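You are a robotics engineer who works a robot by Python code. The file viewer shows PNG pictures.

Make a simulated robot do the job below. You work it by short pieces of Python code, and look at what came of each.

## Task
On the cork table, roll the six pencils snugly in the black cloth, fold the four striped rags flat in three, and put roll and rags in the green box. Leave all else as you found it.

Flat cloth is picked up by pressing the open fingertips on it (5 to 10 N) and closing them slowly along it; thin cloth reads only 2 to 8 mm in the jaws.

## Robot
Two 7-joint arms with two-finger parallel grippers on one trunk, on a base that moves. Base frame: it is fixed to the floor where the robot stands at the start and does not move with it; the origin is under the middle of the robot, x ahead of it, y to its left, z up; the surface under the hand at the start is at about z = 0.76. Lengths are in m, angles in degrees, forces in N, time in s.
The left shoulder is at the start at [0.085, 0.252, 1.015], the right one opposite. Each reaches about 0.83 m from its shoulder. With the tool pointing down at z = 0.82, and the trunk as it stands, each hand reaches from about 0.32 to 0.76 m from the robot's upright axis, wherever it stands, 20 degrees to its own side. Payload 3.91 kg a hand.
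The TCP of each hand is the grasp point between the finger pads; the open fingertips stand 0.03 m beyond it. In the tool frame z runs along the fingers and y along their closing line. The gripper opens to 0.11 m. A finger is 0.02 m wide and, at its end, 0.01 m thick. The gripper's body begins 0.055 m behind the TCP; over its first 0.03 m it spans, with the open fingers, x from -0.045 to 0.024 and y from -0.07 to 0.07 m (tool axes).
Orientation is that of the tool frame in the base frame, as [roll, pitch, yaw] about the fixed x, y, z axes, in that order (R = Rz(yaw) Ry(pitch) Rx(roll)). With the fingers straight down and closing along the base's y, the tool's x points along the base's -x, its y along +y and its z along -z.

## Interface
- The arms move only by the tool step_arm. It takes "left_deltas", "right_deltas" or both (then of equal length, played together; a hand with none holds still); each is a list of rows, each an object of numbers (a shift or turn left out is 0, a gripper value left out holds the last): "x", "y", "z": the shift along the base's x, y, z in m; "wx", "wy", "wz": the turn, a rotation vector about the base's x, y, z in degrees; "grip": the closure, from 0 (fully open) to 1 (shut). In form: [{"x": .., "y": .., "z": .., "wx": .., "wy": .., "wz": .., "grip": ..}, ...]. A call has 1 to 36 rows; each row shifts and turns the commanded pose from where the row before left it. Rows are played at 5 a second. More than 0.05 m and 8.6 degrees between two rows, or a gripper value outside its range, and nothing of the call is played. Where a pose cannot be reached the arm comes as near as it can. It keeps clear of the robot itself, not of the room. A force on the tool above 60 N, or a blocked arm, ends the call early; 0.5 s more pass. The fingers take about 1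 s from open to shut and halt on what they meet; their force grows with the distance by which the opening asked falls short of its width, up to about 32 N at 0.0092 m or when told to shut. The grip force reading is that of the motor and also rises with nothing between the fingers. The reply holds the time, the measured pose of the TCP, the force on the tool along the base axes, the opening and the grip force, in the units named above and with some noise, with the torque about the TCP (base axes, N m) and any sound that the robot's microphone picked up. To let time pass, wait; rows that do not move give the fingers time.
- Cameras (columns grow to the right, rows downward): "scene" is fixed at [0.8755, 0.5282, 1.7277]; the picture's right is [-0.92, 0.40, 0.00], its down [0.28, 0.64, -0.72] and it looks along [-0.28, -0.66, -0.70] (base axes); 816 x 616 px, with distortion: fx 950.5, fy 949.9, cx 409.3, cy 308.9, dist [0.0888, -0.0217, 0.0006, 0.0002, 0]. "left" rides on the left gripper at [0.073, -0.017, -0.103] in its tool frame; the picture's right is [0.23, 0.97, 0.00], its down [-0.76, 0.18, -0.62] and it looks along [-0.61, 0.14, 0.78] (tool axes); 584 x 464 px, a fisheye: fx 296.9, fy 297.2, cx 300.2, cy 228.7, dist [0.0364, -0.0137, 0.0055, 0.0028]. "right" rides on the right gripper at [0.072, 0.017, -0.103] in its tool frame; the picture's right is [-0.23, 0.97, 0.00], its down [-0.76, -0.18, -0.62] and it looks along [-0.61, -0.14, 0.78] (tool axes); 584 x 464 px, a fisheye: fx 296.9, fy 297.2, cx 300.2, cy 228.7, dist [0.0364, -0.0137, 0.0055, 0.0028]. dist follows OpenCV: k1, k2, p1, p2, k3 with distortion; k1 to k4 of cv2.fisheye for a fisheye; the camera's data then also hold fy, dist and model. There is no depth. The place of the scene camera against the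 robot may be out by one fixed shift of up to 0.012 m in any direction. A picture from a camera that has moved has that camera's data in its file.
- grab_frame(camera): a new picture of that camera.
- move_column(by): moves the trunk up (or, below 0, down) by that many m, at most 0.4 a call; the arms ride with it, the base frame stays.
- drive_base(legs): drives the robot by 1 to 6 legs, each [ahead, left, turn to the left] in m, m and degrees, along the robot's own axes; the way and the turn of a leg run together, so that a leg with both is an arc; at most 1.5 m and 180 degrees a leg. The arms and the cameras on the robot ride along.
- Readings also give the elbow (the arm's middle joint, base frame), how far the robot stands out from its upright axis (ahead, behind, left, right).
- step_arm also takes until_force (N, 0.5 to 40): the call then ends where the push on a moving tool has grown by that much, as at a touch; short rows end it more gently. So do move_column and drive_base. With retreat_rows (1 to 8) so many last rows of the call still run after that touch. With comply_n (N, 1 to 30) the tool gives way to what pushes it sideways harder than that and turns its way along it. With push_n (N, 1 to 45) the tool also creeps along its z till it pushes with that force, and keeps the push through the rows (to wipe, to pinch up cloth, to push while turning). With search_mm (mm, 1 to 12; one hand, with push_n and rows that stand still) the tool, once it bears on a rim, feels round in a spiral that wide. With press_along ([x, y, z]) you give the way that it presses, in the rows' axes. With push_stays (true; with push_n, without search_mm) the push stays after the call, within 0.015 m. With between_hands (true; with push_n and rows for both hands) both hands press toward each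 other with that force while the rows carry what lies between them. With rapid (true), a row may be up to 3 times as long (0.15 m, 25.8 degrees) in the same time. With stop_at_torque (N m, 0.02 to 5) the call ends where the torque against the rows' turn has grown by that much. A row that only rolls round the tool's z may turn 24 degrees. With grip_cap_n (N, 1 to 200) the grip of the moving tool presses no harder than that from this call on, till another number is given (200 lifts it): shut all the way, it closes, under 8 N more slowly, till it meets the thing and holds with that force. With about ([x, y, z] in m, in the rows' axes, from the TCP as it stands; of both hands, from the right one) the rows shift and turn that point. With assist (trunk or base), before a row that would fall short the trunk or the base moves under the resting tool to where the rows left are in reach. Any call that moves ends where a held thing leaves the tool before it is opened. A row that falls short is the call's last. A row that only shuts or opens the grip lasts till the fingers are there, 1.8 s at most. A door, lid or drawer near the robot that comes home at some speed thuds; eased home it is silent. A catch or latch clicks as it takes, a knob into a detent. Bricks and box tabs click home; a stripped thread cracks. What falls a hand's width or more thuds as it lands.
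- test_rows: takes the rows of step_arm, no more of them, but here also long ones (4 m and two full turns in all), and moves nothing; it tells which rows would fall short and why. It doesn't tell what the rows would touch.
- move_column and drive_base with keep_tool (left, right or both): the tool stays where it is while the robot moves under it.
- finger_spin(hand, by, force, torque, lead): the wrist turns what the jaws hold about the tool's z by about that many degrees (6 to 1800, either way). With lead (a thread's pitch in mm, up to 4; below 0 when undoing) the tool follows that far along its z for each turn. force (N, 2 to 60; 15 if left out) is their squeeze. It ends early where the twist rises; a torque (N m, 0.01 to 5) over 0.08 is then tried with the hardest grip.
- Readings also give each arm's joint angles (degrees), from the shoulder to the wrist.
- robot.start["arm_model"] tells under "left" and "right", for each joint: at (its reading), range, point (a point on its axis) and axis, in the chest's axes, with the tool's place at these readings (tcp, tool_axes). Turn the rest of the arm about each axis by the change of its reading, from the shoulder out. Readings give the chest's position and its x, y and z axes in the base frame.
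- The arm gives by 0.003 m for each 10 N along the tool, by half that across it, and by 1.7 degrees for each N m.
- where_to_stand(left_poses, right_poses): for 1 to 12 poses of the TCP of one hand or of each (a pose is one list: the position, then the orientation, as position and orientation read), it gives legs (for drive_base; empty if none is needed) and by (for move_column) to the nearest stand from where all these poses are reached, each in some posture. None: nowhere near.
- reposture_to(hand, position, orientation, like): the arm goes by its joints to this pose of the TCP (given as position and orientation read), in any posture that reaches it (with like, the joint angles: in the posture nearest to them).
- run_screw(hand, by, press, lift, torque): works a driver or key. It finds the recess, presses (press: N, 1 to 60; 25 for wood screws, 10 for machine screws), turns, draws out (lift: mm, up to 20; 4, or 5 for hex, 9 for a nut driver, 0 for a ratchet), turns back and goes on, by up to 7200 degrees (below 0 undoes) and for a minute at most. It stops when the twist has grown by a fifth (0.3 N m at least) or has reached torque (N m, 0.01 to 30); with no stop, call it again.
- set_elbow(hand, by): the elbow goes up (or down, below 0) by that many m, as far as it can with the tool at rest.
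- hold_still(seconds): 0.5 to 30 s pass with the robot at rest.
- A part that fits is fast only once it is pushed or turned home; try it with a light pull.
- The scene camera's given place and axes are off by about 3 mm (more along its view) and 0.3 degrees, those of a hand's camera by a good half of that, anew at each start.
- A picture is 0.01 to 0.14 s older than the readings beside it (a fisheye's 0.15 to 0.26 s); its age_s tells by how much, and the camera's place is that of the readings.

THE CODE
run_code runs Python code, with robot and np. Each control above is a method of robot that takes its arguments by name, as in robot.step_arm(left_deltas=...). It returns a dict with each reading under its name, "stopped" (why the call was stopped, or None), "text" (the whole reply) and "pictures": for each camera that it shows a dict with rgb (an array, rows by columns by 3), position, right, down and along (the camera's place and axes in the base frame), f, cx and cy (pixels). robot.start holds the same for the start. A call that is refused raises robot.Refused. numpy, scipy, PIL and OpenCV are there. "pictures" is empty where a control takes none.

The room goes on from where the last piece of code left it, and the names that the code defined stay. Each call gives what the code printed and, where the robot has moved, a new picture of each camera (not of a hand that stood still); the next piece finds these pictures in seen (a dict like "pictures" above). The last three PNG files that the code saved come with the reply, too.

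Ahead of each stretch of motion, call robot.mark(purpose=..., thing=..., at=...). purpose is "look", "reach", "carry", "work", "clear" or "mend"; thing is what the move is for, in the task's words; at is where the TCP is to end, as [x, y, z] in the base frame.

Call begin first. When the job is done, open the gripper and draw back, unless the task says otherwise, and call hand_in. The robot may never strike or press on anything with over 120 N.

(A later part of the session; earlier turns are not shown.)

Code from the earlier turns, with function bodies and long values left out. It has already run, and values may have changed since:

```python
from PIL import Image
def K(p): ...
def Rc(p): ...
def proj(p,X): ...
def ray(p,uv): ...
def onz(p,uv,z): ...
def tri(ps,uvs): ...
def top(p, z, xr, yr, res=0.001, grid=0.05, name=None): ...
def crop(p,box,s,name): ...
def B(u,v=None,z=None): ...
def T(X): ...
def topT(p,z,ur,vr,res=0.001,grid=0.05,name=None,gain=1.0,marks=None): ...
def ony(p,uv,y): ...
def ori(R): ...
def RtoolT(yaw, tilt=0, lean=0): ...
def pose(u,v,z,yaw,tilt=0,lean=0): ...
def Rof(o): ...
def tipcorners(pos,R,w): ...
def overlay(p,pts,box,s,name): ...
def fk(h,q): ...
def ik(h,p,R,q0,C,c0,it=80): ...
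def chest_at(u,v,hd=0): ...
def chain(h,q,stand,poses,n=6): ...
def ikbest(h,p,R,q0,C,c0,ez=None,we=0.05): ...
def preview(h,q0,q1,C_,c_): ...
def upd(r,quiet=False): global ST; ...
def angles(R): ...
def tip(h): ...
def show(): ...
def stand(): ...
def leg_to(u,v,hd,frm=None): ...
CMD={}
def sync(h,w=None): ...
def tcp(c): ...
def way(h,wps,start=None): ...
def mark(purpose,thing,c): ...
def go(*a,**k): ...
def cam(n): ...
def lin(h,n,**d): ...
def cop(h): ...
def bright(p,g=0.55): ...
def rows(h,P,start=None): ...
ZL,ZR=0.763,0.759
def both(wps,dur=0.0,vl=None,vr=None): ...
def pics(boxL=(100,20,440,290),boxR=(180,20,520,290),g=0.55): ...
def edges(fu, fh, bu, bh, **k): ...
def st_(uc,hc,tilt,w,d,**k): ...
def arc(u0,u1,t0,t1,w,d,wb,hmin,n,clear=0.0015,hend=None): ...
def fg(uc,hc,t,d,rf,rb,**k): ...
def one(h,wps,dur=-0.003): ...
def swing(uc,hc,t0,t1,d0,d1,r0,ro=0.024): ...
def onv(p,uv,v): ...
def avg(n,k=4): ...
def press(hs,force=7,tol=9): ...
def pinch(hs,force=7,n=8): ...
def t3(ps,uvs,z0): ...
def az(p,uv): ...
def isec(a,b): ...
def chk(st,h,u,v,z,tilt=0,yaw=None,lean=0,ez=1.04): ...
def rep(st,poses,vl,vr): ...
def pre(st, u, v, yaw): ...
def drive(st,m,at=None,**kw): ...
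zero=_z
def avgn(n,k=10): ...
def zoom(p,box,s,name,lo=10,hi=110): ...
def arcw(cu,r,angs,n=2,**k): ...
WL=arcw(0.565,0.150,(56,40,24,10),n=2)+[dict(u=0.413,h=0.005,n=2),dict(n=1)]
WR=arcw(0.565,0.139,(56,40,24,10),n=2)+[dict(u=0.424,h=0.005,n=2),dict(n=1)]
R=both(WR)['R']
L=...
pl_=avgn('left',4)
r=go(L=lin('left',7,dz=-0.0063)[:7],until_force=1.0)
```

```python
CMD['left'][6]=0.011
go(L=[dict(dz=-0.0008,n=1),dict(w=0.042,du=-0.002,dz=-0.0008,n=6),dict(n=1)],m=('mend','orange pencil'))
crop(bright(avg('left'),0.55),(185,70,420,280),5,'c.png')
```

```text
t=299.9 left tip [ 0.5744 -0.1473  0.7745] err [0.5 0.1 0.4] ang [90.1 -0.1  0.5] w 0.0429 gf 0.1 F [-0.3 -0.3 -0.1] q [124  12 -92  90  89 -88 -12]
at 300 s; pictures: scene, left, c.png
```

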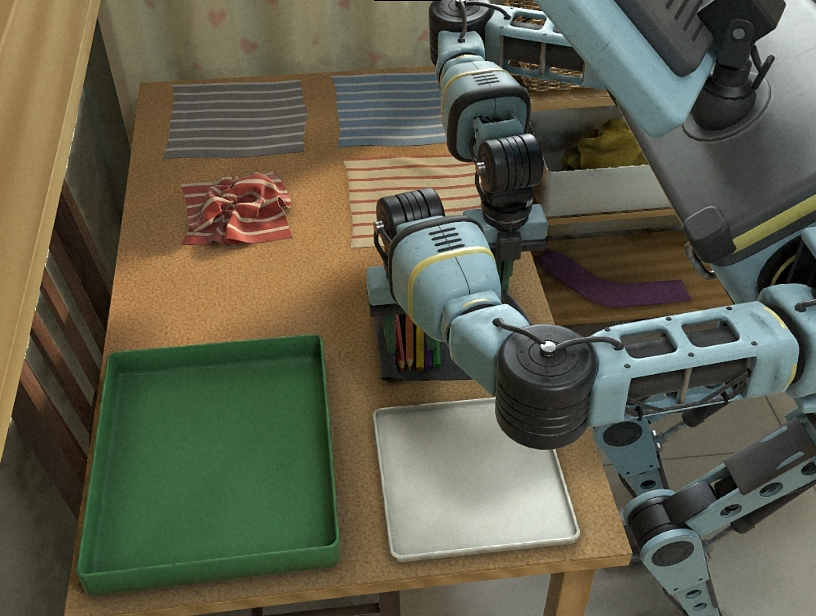

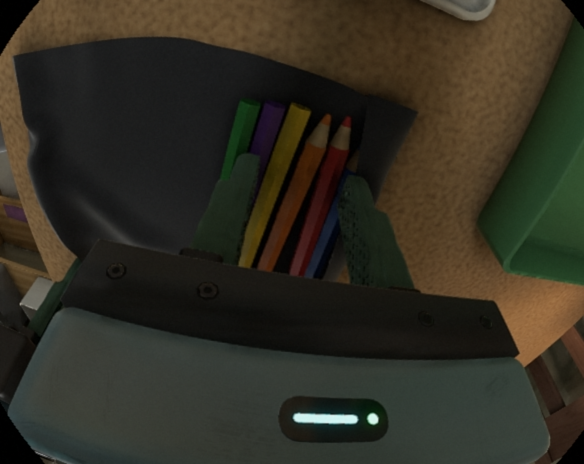

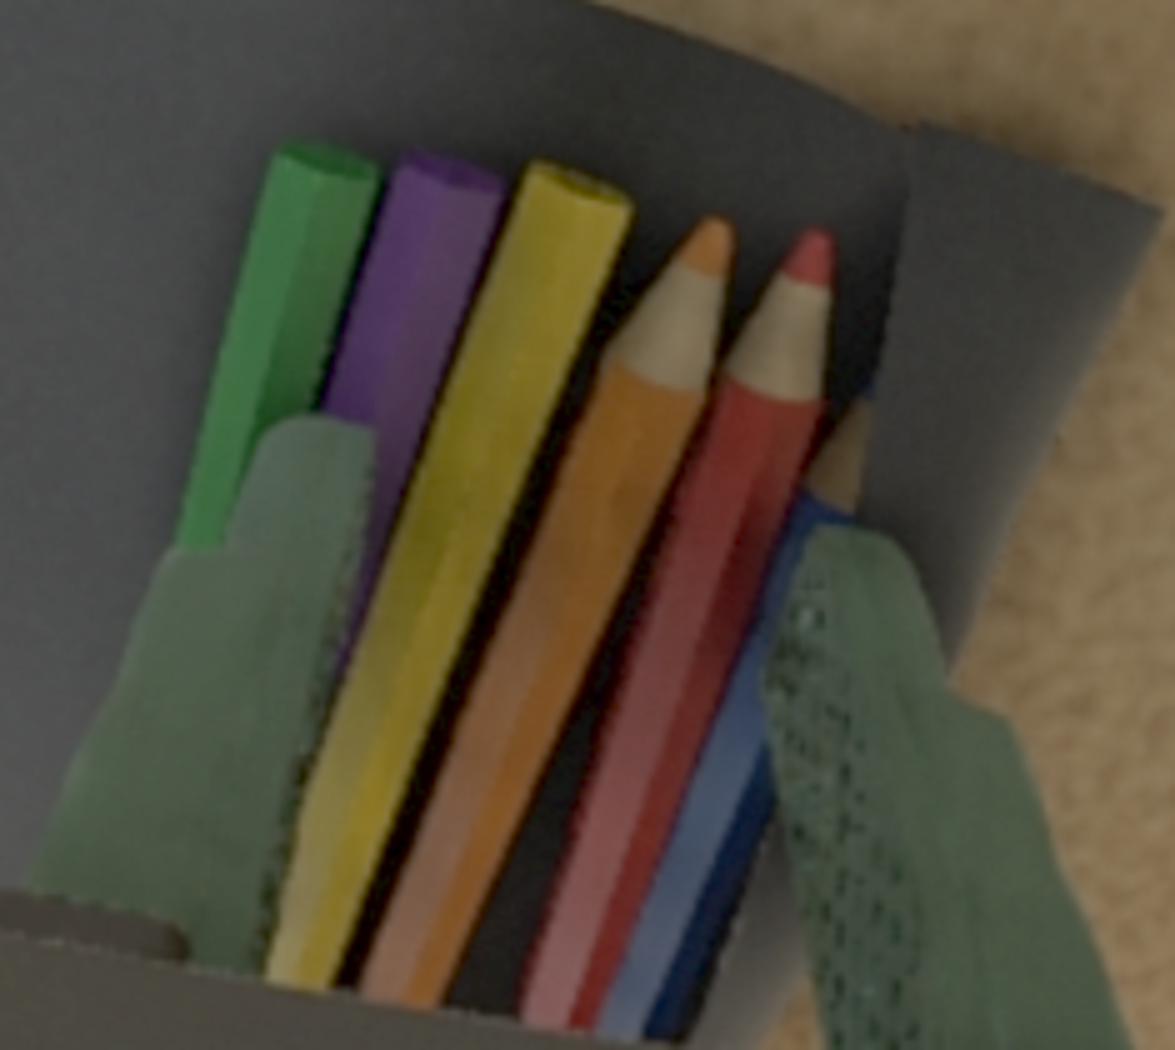

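```python
pl_=avg('left'); pr_=avg('right')
a=topT(pl_,0.7675,(0.51,0.64),(-0.25,-0.08),0.00016,grid=0.01,gain=1.9,name='top.png')
b=topT(pr_,0.7635,(0.51,0.64),(-0.34,-0.17),0.00016,grid=0.01,gain=1.9,name='top2.png')
```

```text
at 300 s; pictures: top.png, top2.png
```

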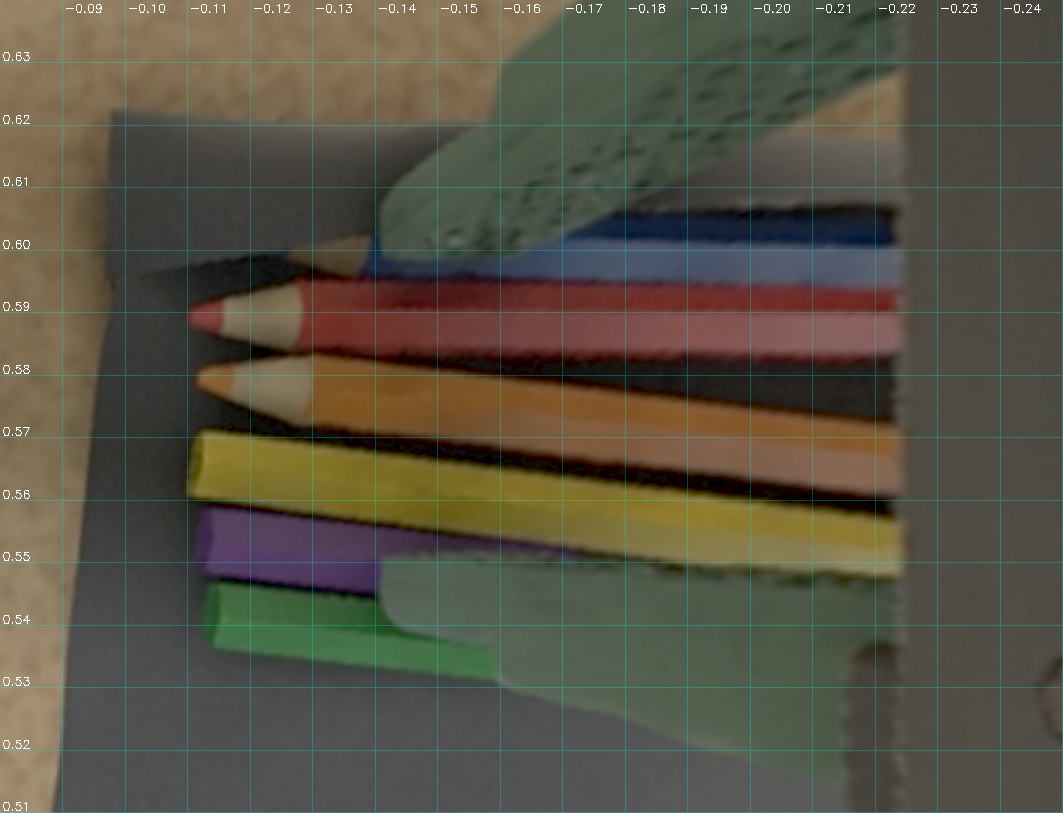

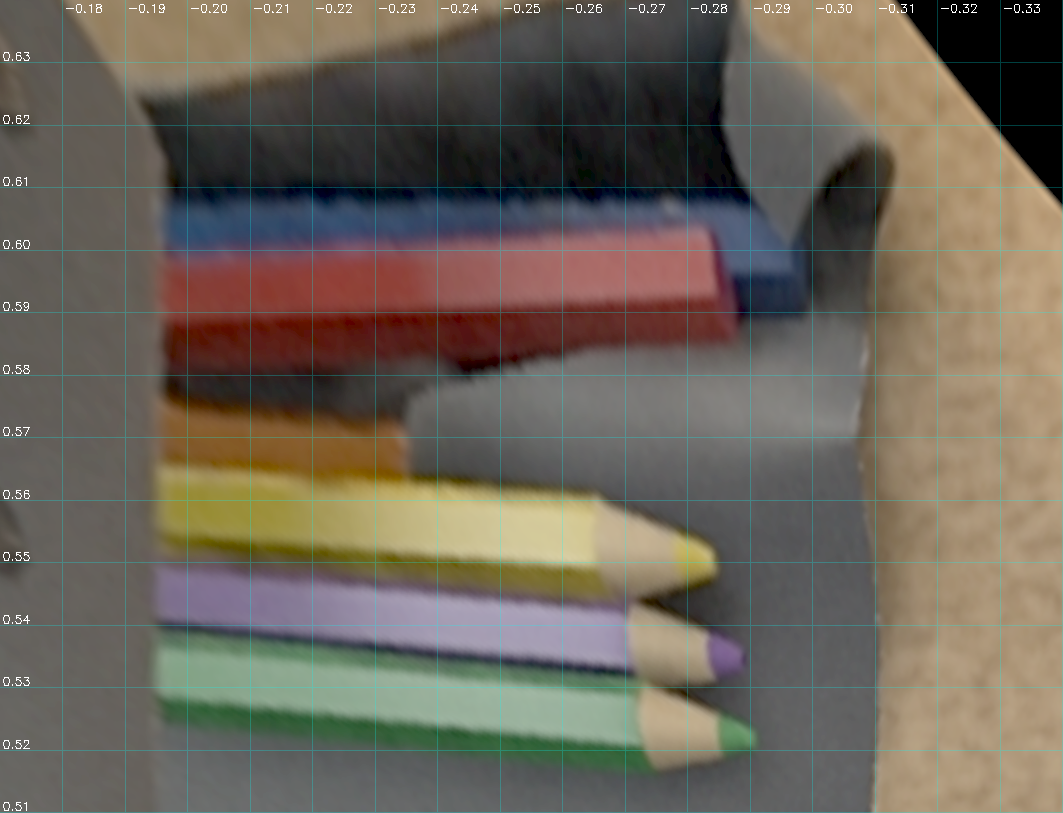

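```python
L=[dict(dz=0.006,n=1),dict(u=0.5675,v=-0.203,z=ZL+0.017,tilt=12,yaw=86,w=0.012,n=6),dict(z=ZL+0.0125,n=2)]
go(L=L,test=True)
go(L=L,m=('mend','orange pencil'))
zero(['left'])
r=go(L=lin('left',8,dz=-0.008,du=-0.0005)[:8],until_force=1.5)
crop(bright(avg('left'),0.55),(215,70,400,280),5,'c.png')
crop(bright(avg('right'),0.55),(0,140,200,310),5,'c1.png')
```

```text
every row is in reach
 t=302.2 left tip [ 0.5675 -0.2026  0.7759] err [-0.   0.4  0.4] ang [85.9 12.   0.5] w 0.0109 gf 0.0 F [ 0.1  0.  -0.1] q [121   0 -89  70  97 -94 -24]
STOPPED: stopped in row 8 (left hand): the force on the tool changed by as much as was asked; the commanded pose now lies on the row's line, as far along as the tool got
   ["stopped in row 8 (left hand): the force on the tool changed by as much as was asked; the commanded pose now lies on the row's line, as far along as the tool got"]
 t=304.4 left tip [ 0.5671 -0.2036  0.7699] err [0. 0. 0.] ang [85.9 12.   0.5] w 0.0109 gf 0.2 F [-0.2 -0.2  0.1] q [121   0 -89  70  97 -94 -24]
at 304 s; pictures: scene, left, c.png, c1.png
```

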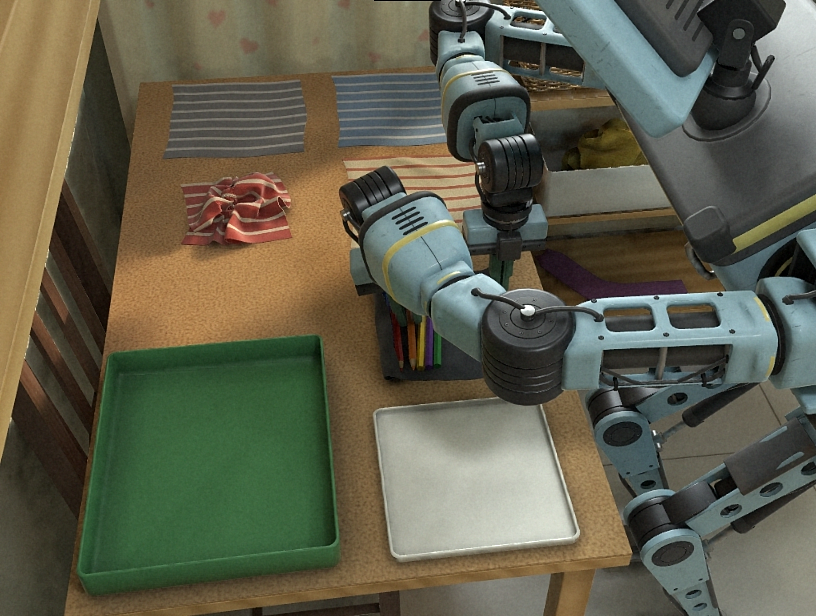

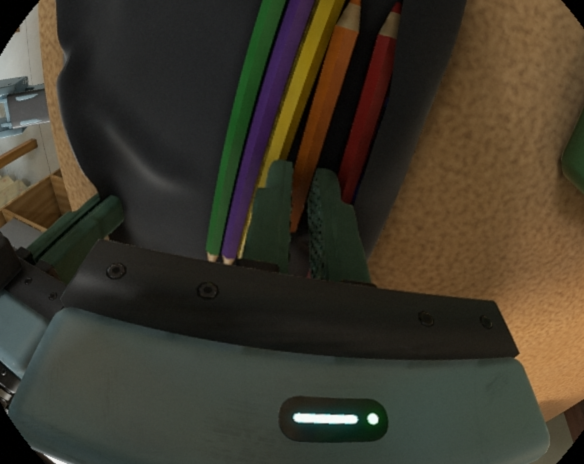

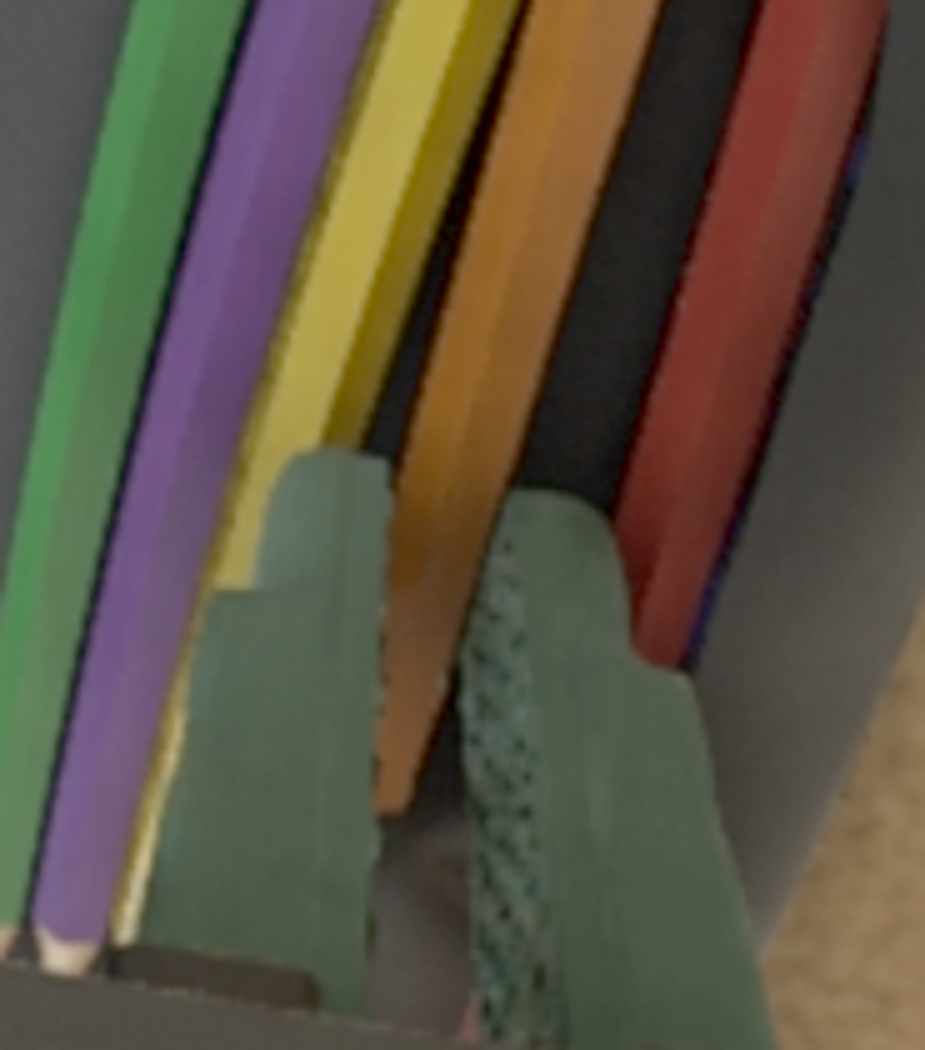

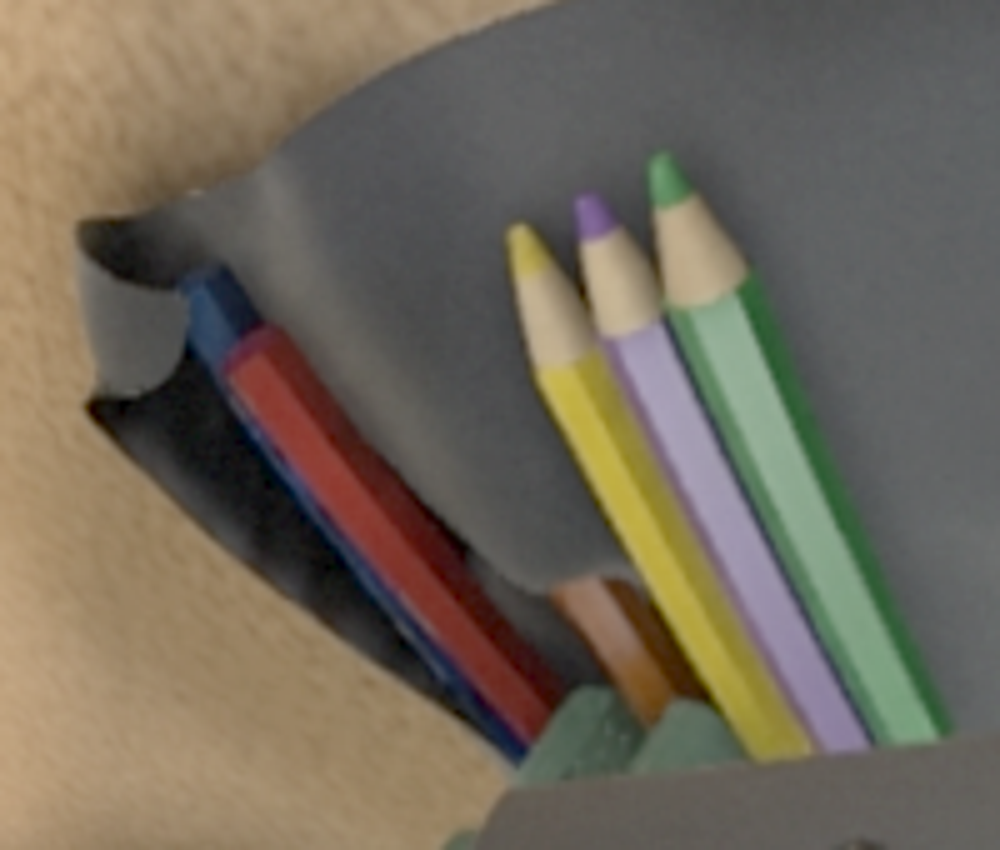

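```python
CMD['left'][6]=0.011
go(L=[dict(w=0.019,du=-0.0025,dz=-0.001,tilt=10,n=3),dict(z=ZL+0.0035,tilt=7,n=3),dict(n=1)],m=('mend','orange pencil'))
go(L=[dict(du=0.002,w=0.0,n=3),dict(n=2)],grip_cap_n=10)
crop(bright(avg('left'),0.55),(215,0,420,280),4,'c.png')
```

```text
t=306.0 left tip [ 0.565  -0.203   0.7664] err [ 0.4  0.5 -0.1] ang [85.8  7.3  0.3] w 0.0179 gf 0.0 F [-0.   0.1 -0.1] q [121   1 -90  76  93 -91 -20]
 t=307.5 left tip [ 0.5675 -0.2034  0.7669] err [0.9 0.2 0.4] ang [85.8  7.3  0.3] w 0.0099 gf 16.4 F [-0.5  0.2  0.1] q [121   1 -90  75  93 -92 -21]
at 308 s; pictures: scene, left, c.png
```

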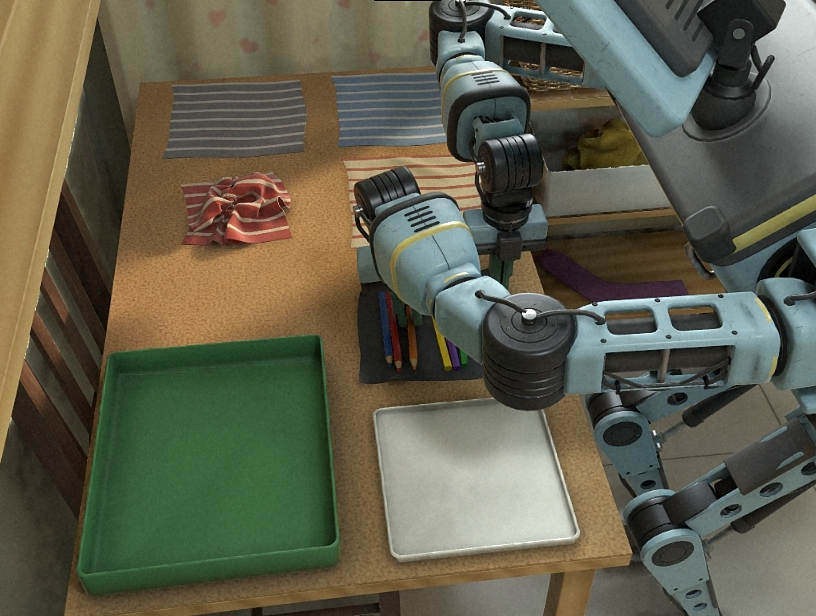

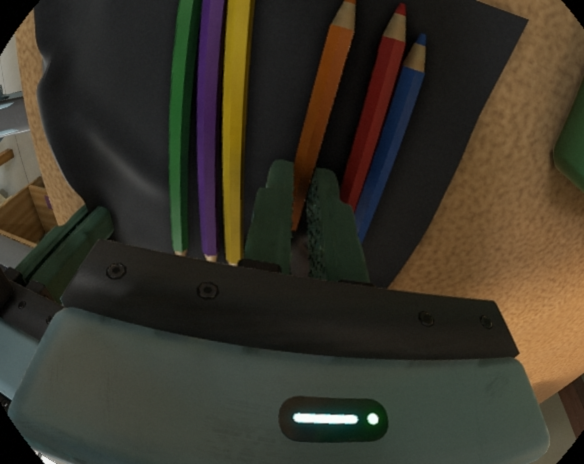

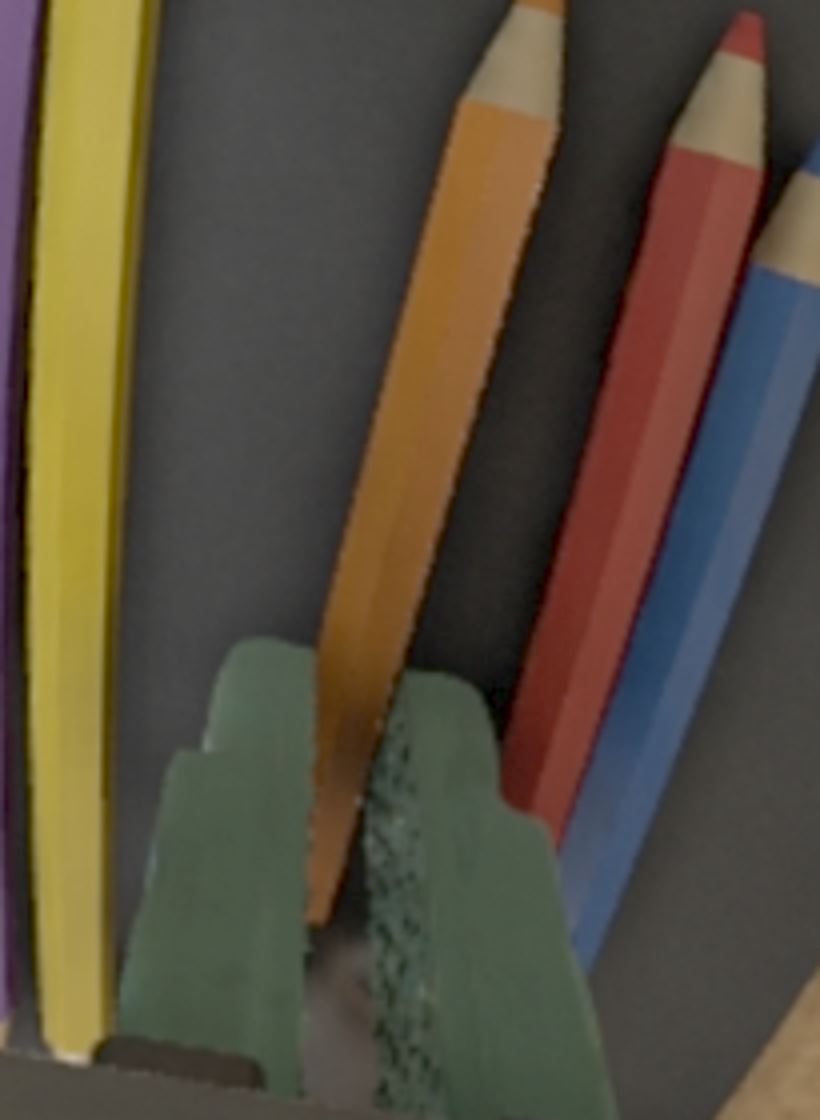

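```python
p0=avg('right')
go(L=[dict(dv=0.025,du=0.0018,dz=0.001,n=6),dict(n=1)],m=('mend','orange pencil'))
p1=avg('right')
a=topT(p0,0.7635,(0.48,0.66),(-0.34,-0.18),0.00022,grid=0.01,gain=1.9); b=topT(p1,0.7635,(0.48,0.66),(-0.34,-0.18),0.00022,grid=0.01,gain=1.9)
Image.fromarray(np.concatenate([a,b],1)).save('top.png')
```

```text
t=309.1 left tip [ 0.5689 -0.1778  0.7671] err [ 0.5  0.7 -0.4] ang [85.8  7.3  0.3] w 0.0099 gf 16.6 F [-0.5 -0.2  0.2] q [121   5 -89  79  93 -92 -21]
at 309 s; pictures: scene, left, top.png
```

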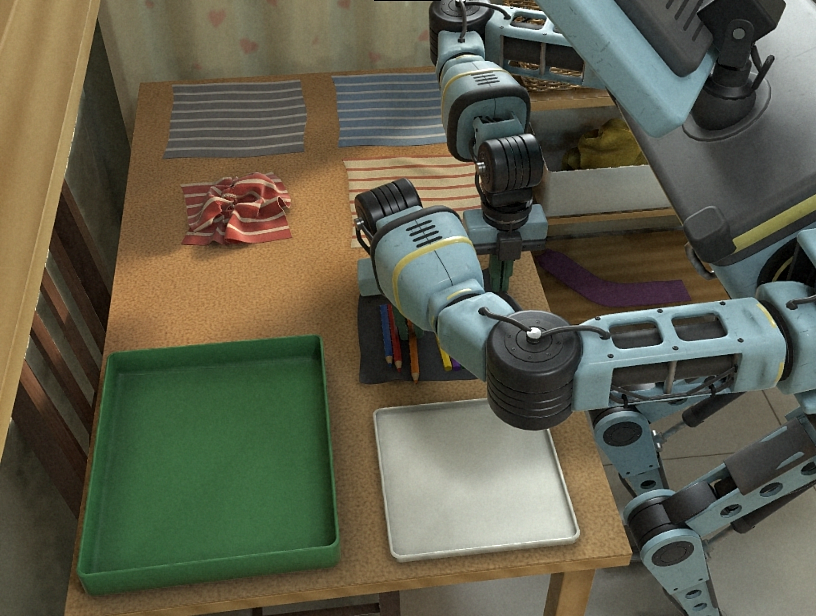

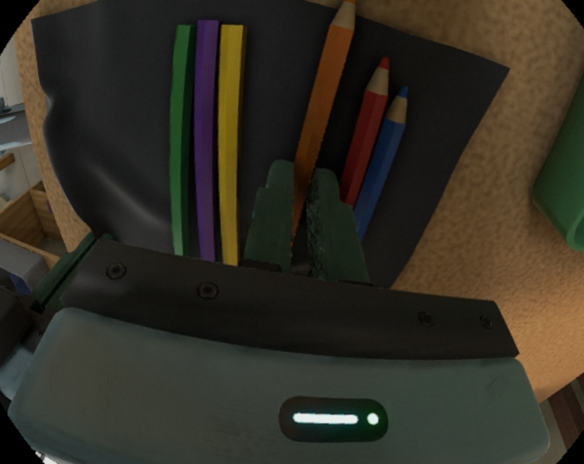

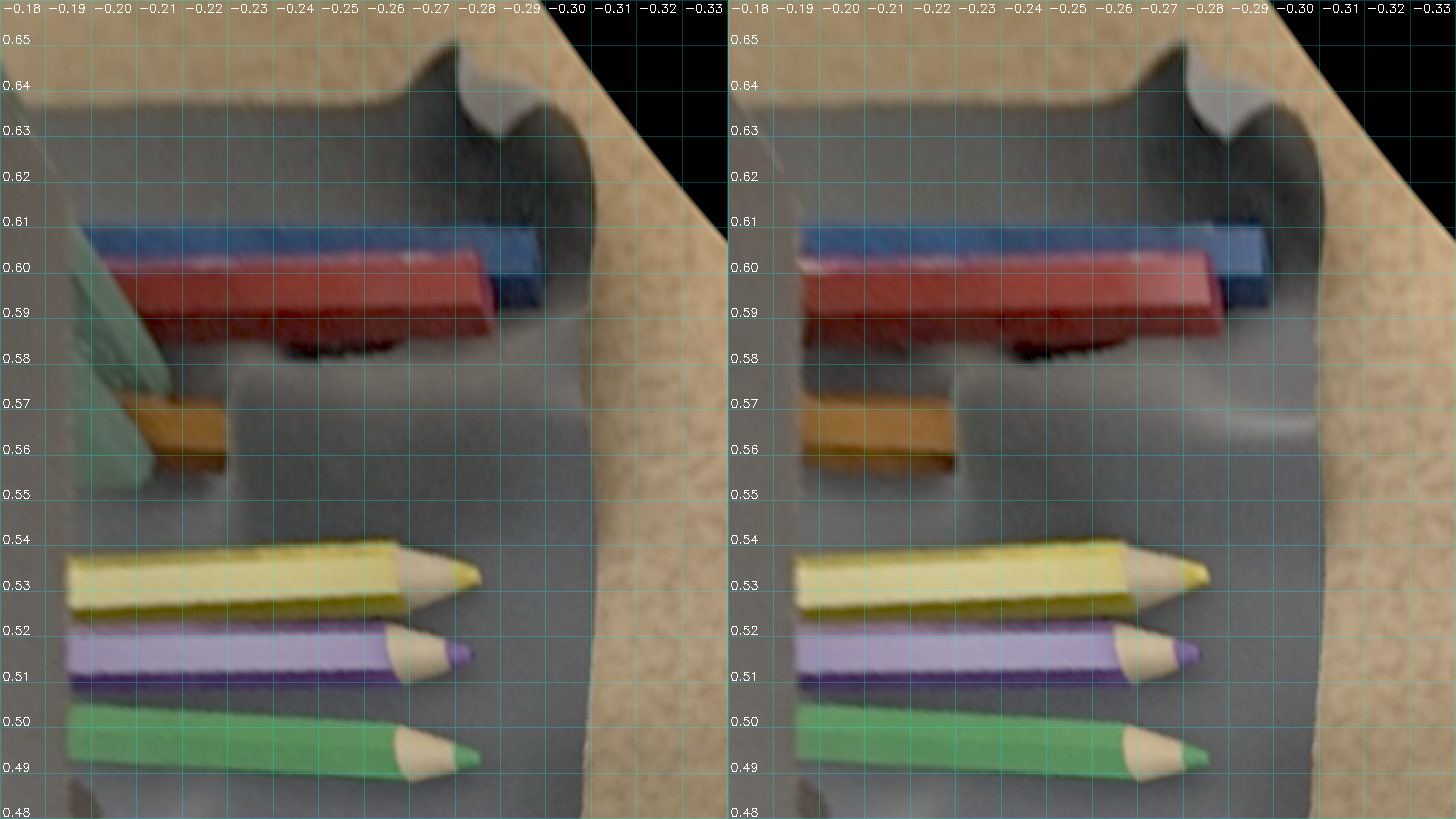

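```python
L=[dict(dv=0.012,du=0.001,dz=0.009,lean=8,n=3),dict(dv=0.028,du=0.002,dz=0.002,n=5),dict(dz=0.018,lean=4,n=3),dict(n=1)]
go(L=L,m=('mend','orange pencil'))
p1=avg('right')
topT(p1,0.7635,(0.48,0.66),(-0.34,-0.18),0.00022,grid=0.01,gain=1.9,name='top.png')
topT(avg('left'),0.7675,(0.38,0.68),(-0.30,-0.04),0.0003,grid=0.01,gain=1.9,name='top2.png')
```

```text
t=311.7 left tip [ 0.5718 -0.138   0.7964] err [ 0.4  0.5 -0.1] ang [85.8  7.4  4.1] w 0.0096 gf 15.2 F [-0.4  0.1 -0.4] q [124  10 -89  83  95 -97 -21]
at 312 s; pictures: scene, left, top.png, top2.png
```

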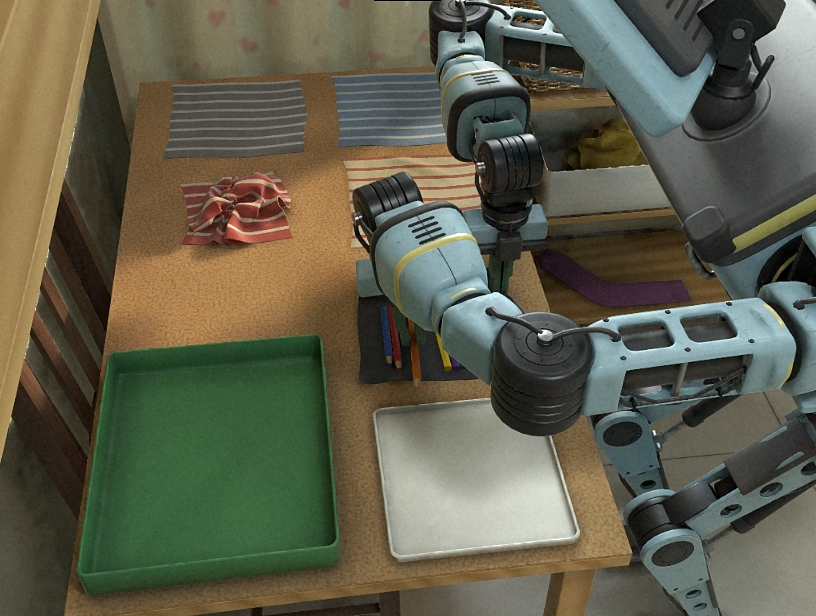

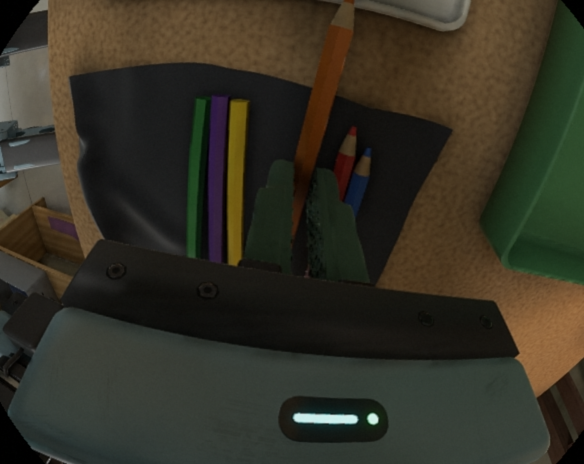

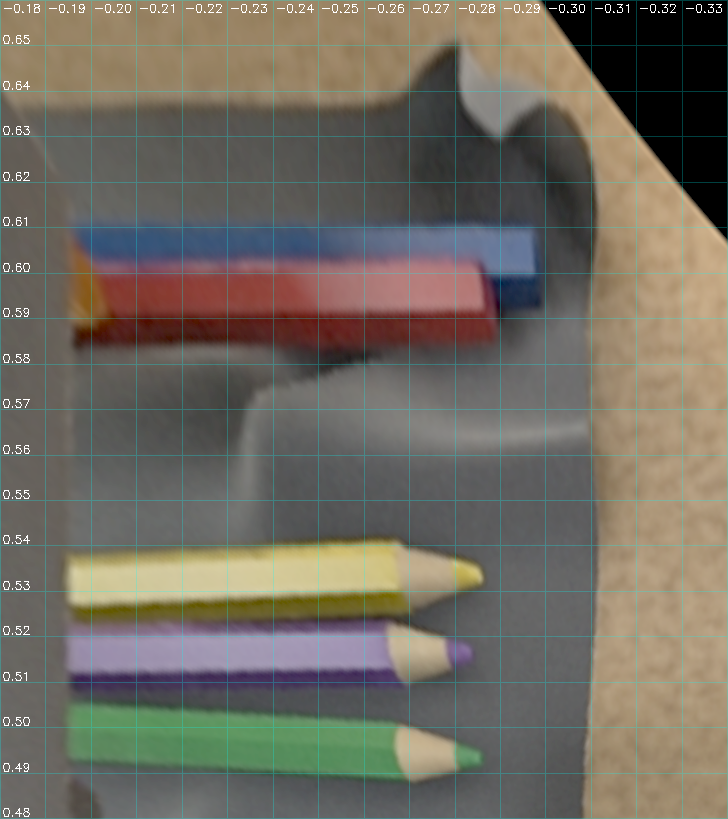

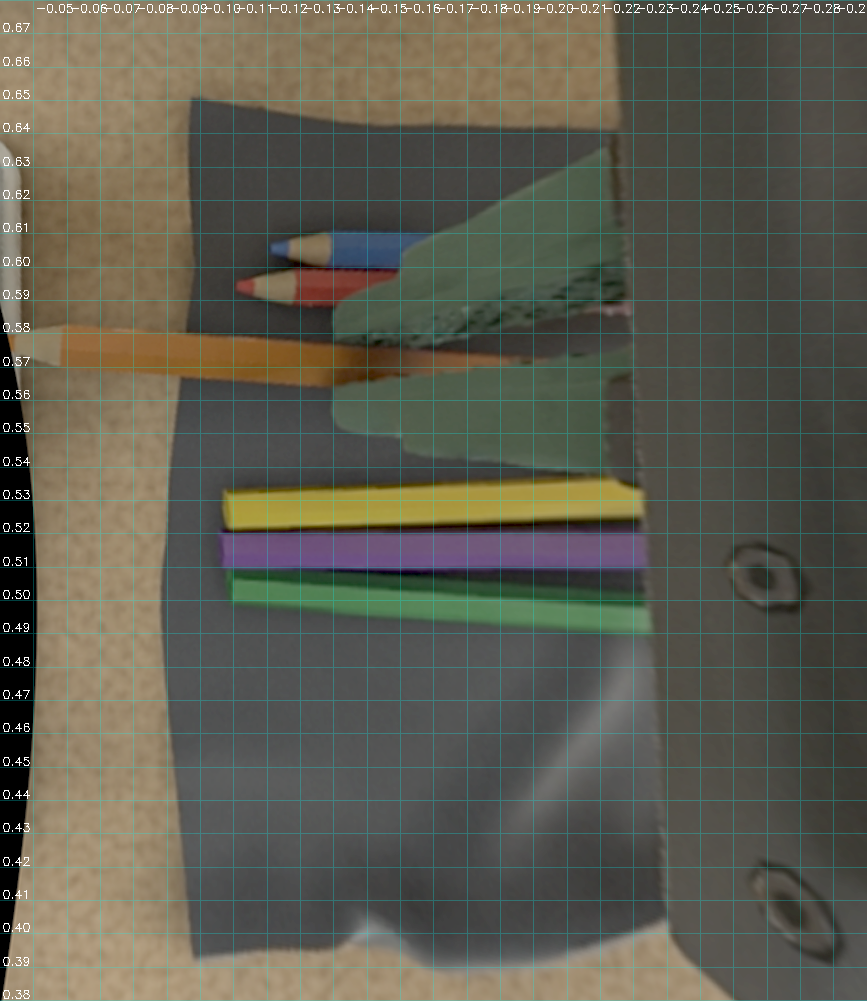

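```python
L=[dict(v=-0.050,z=ZL+0.075,u=0.570,tilt=0,lean=0,yaw=90,n=6),dict(n=1)]
R=[dict(w=0.034,du=-0.012,dz=0.001,n=3),dict(dz=0.03,w=0.05,n=2),dict(u=0.50,v=-0.225,z=ZR+0.06,w=0.09,n=4),dict(u=0.560,v=-0.208,z=ZR+0.04,w=0.102,tilt=0,n=4),dict(n=1)]
go(L=L,R=R,test=True)
go(R=R,L=L,m=('mend','pencils'))
p1=avg('right')
topT(p1,0.7635,(0.46,0.67),(-0.34,-0.10),0.00022,grid=0.01,gain=1.9,name='top.png')
```

```text
every row is in reach
 t=314.7 left tip [ 0.5708 -0.0495  0.8375] err [ 0.8  0.5 -0.5] ang [90.   0.5  0.1] w 0.0096 gf 15.4 F [-0.3  0.1 -0.3] q [127  28 -86 101  94 -95 -17]
 t=314.7 right tip [ 0.561  -0.2084  0.7978] err [ 1.  -0.4 -1.2] ang [-89.9   0.    0.1] w 0.1014 gf 0.1 F [ 0.2 -0.   0.1] q [127  23 -92 101  92 -88 -12]
at 315 s; pictures: scene, right, left, top.png
```

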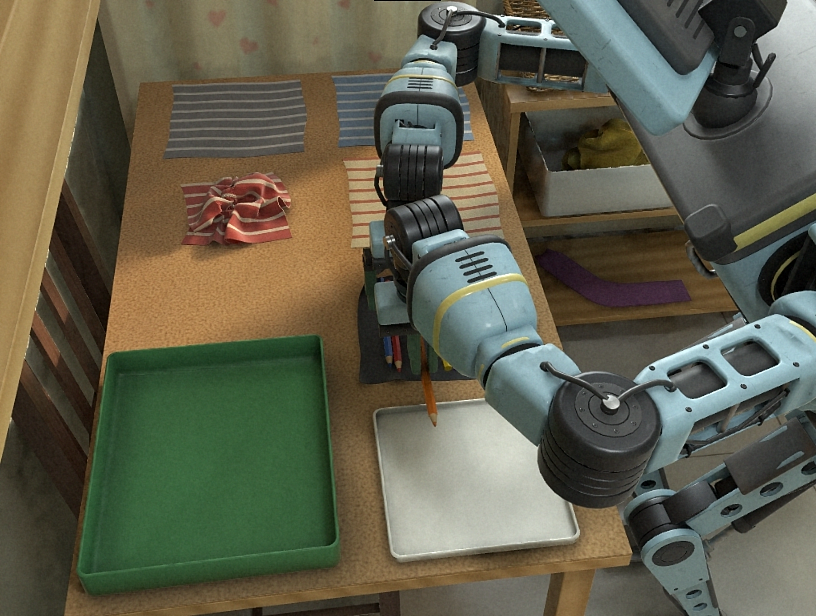

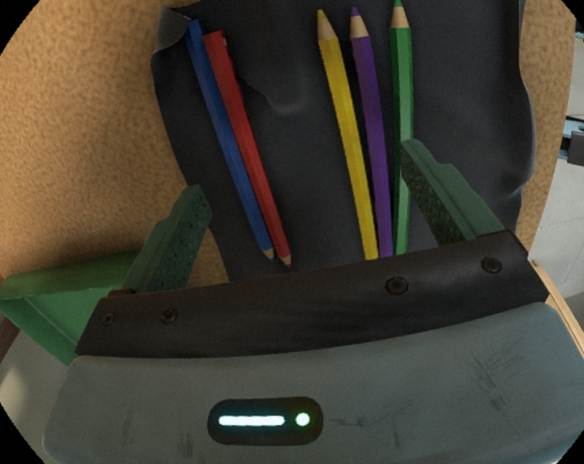

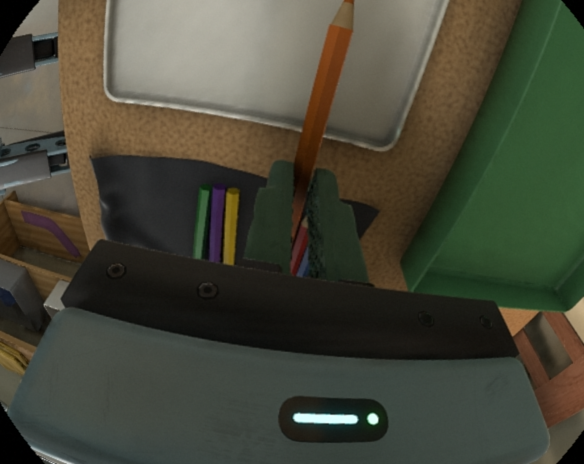

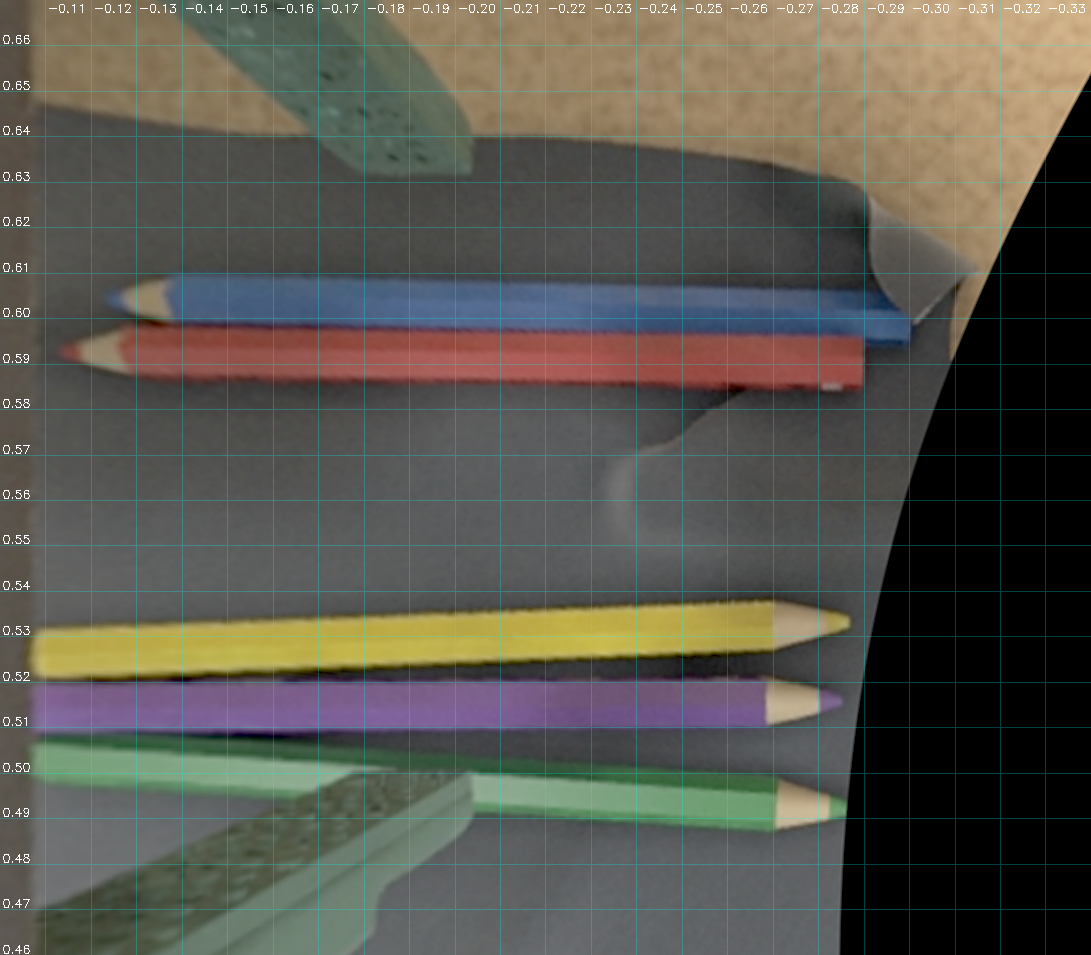

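```python
sync('right',0.102)
go(R=[dict(u=0.5600,z=ZR+0.015,w=0.1025,tilt=-0.1,n=3),dict(z=ZR+0.0038,n=5),dict(u=0.563,w=0.052,n=11),dict(n=1)],m=('mend','pencils'),grip_cap_n=8)
go(R=[dict(w=0.043,n=4),dict(n=2)],grip_cap_n=2.5)
p1=avg('right')
topT(p1,0.7635,(0.46,0.67),(-0.34,-0.10),0.00022,grid=0.01,gain=1.9,name='top.png')
```

```text
t=320.4 right tip [ 0.5628 -0.209   0.7631] err [-0.2 -0.7  0.3] ang [-90.   -0.2   0.3] w 0.0530 gf 0.1 F [-0.2 -0.4 -0.1] q [123  23 -94 101  88 -86 -12]
 t=322.0 right tip [ 0.5628 -0.209   0.763 ] err [-0.2 -0.7  0.2] ang [-90.   -0.2   0.3] w 0.0432 gf 0.0 F [ 0.2 -0.3 -0.1] q [123  23 -94 101  88 -86 -12]
at 322 s; pictures: scene, right, top.png
```

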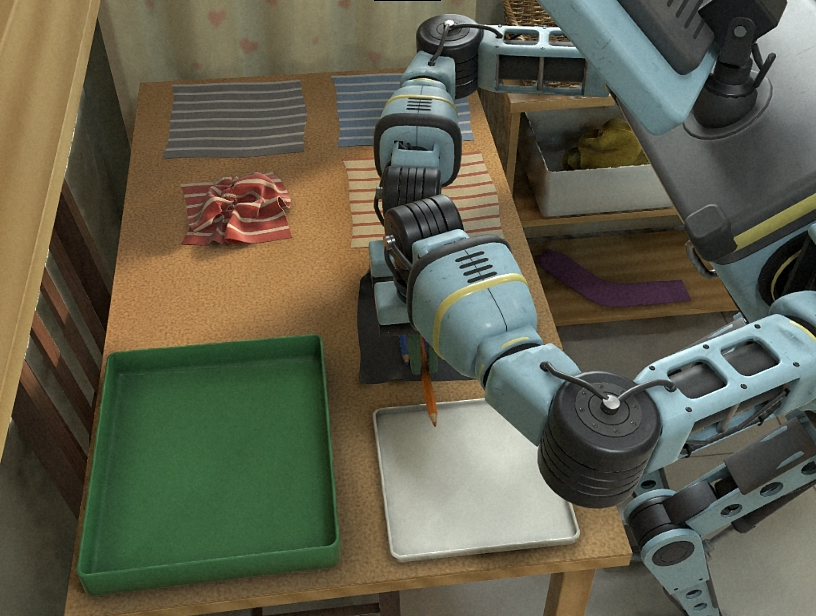

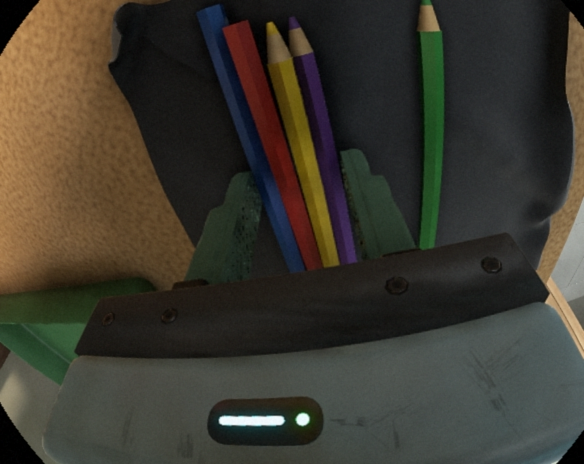

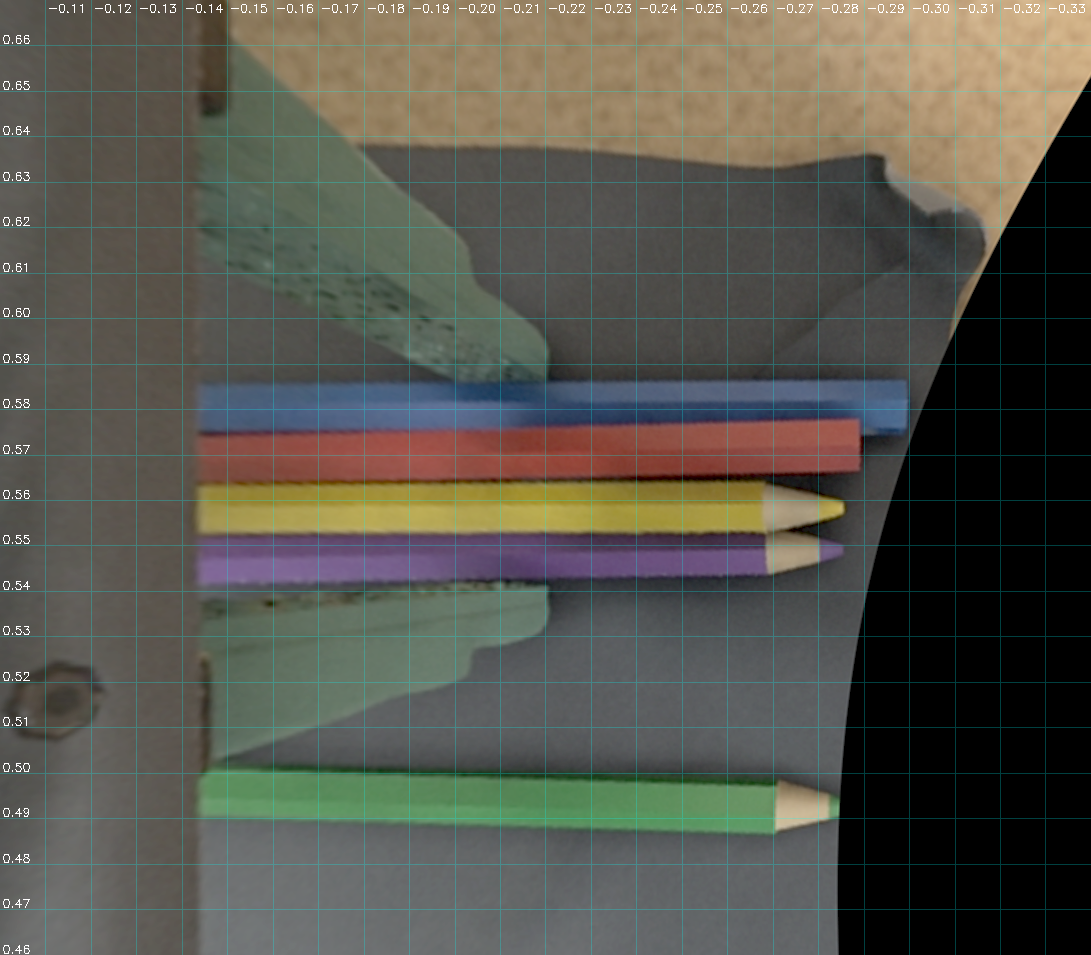

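```python
go(R=[dict(u=0.5405,n=8),dict(w=0.049,n=2),dict(z=ZR+0.022,n=3),dict(u=0.4945,v=-0.194,w=0.026,yaw=-88.3,z=ZR+0.020,n=5),dict(n=1)],m=('mend','pencils'),grip_cap_n=8)
p1=avg('right')
topT(p1,0.7635,(0.46,0.67),(-0.34,-0.10),0.00022,grid=0.01,gain=1.9,name='top.png')
```

```text
t=326.0 right tip [ 0.4939 -0.1949  0.7792] err [-0.6 -0.9  0.2] ang [-88.3  -0.1   0.3] w 0.0281 gf 0.0 F [ 0.2 -0.3  0. ] q [125  23 -93 114  89 -87  -1]
at 326 s; pictures: scene, right, top.png
```

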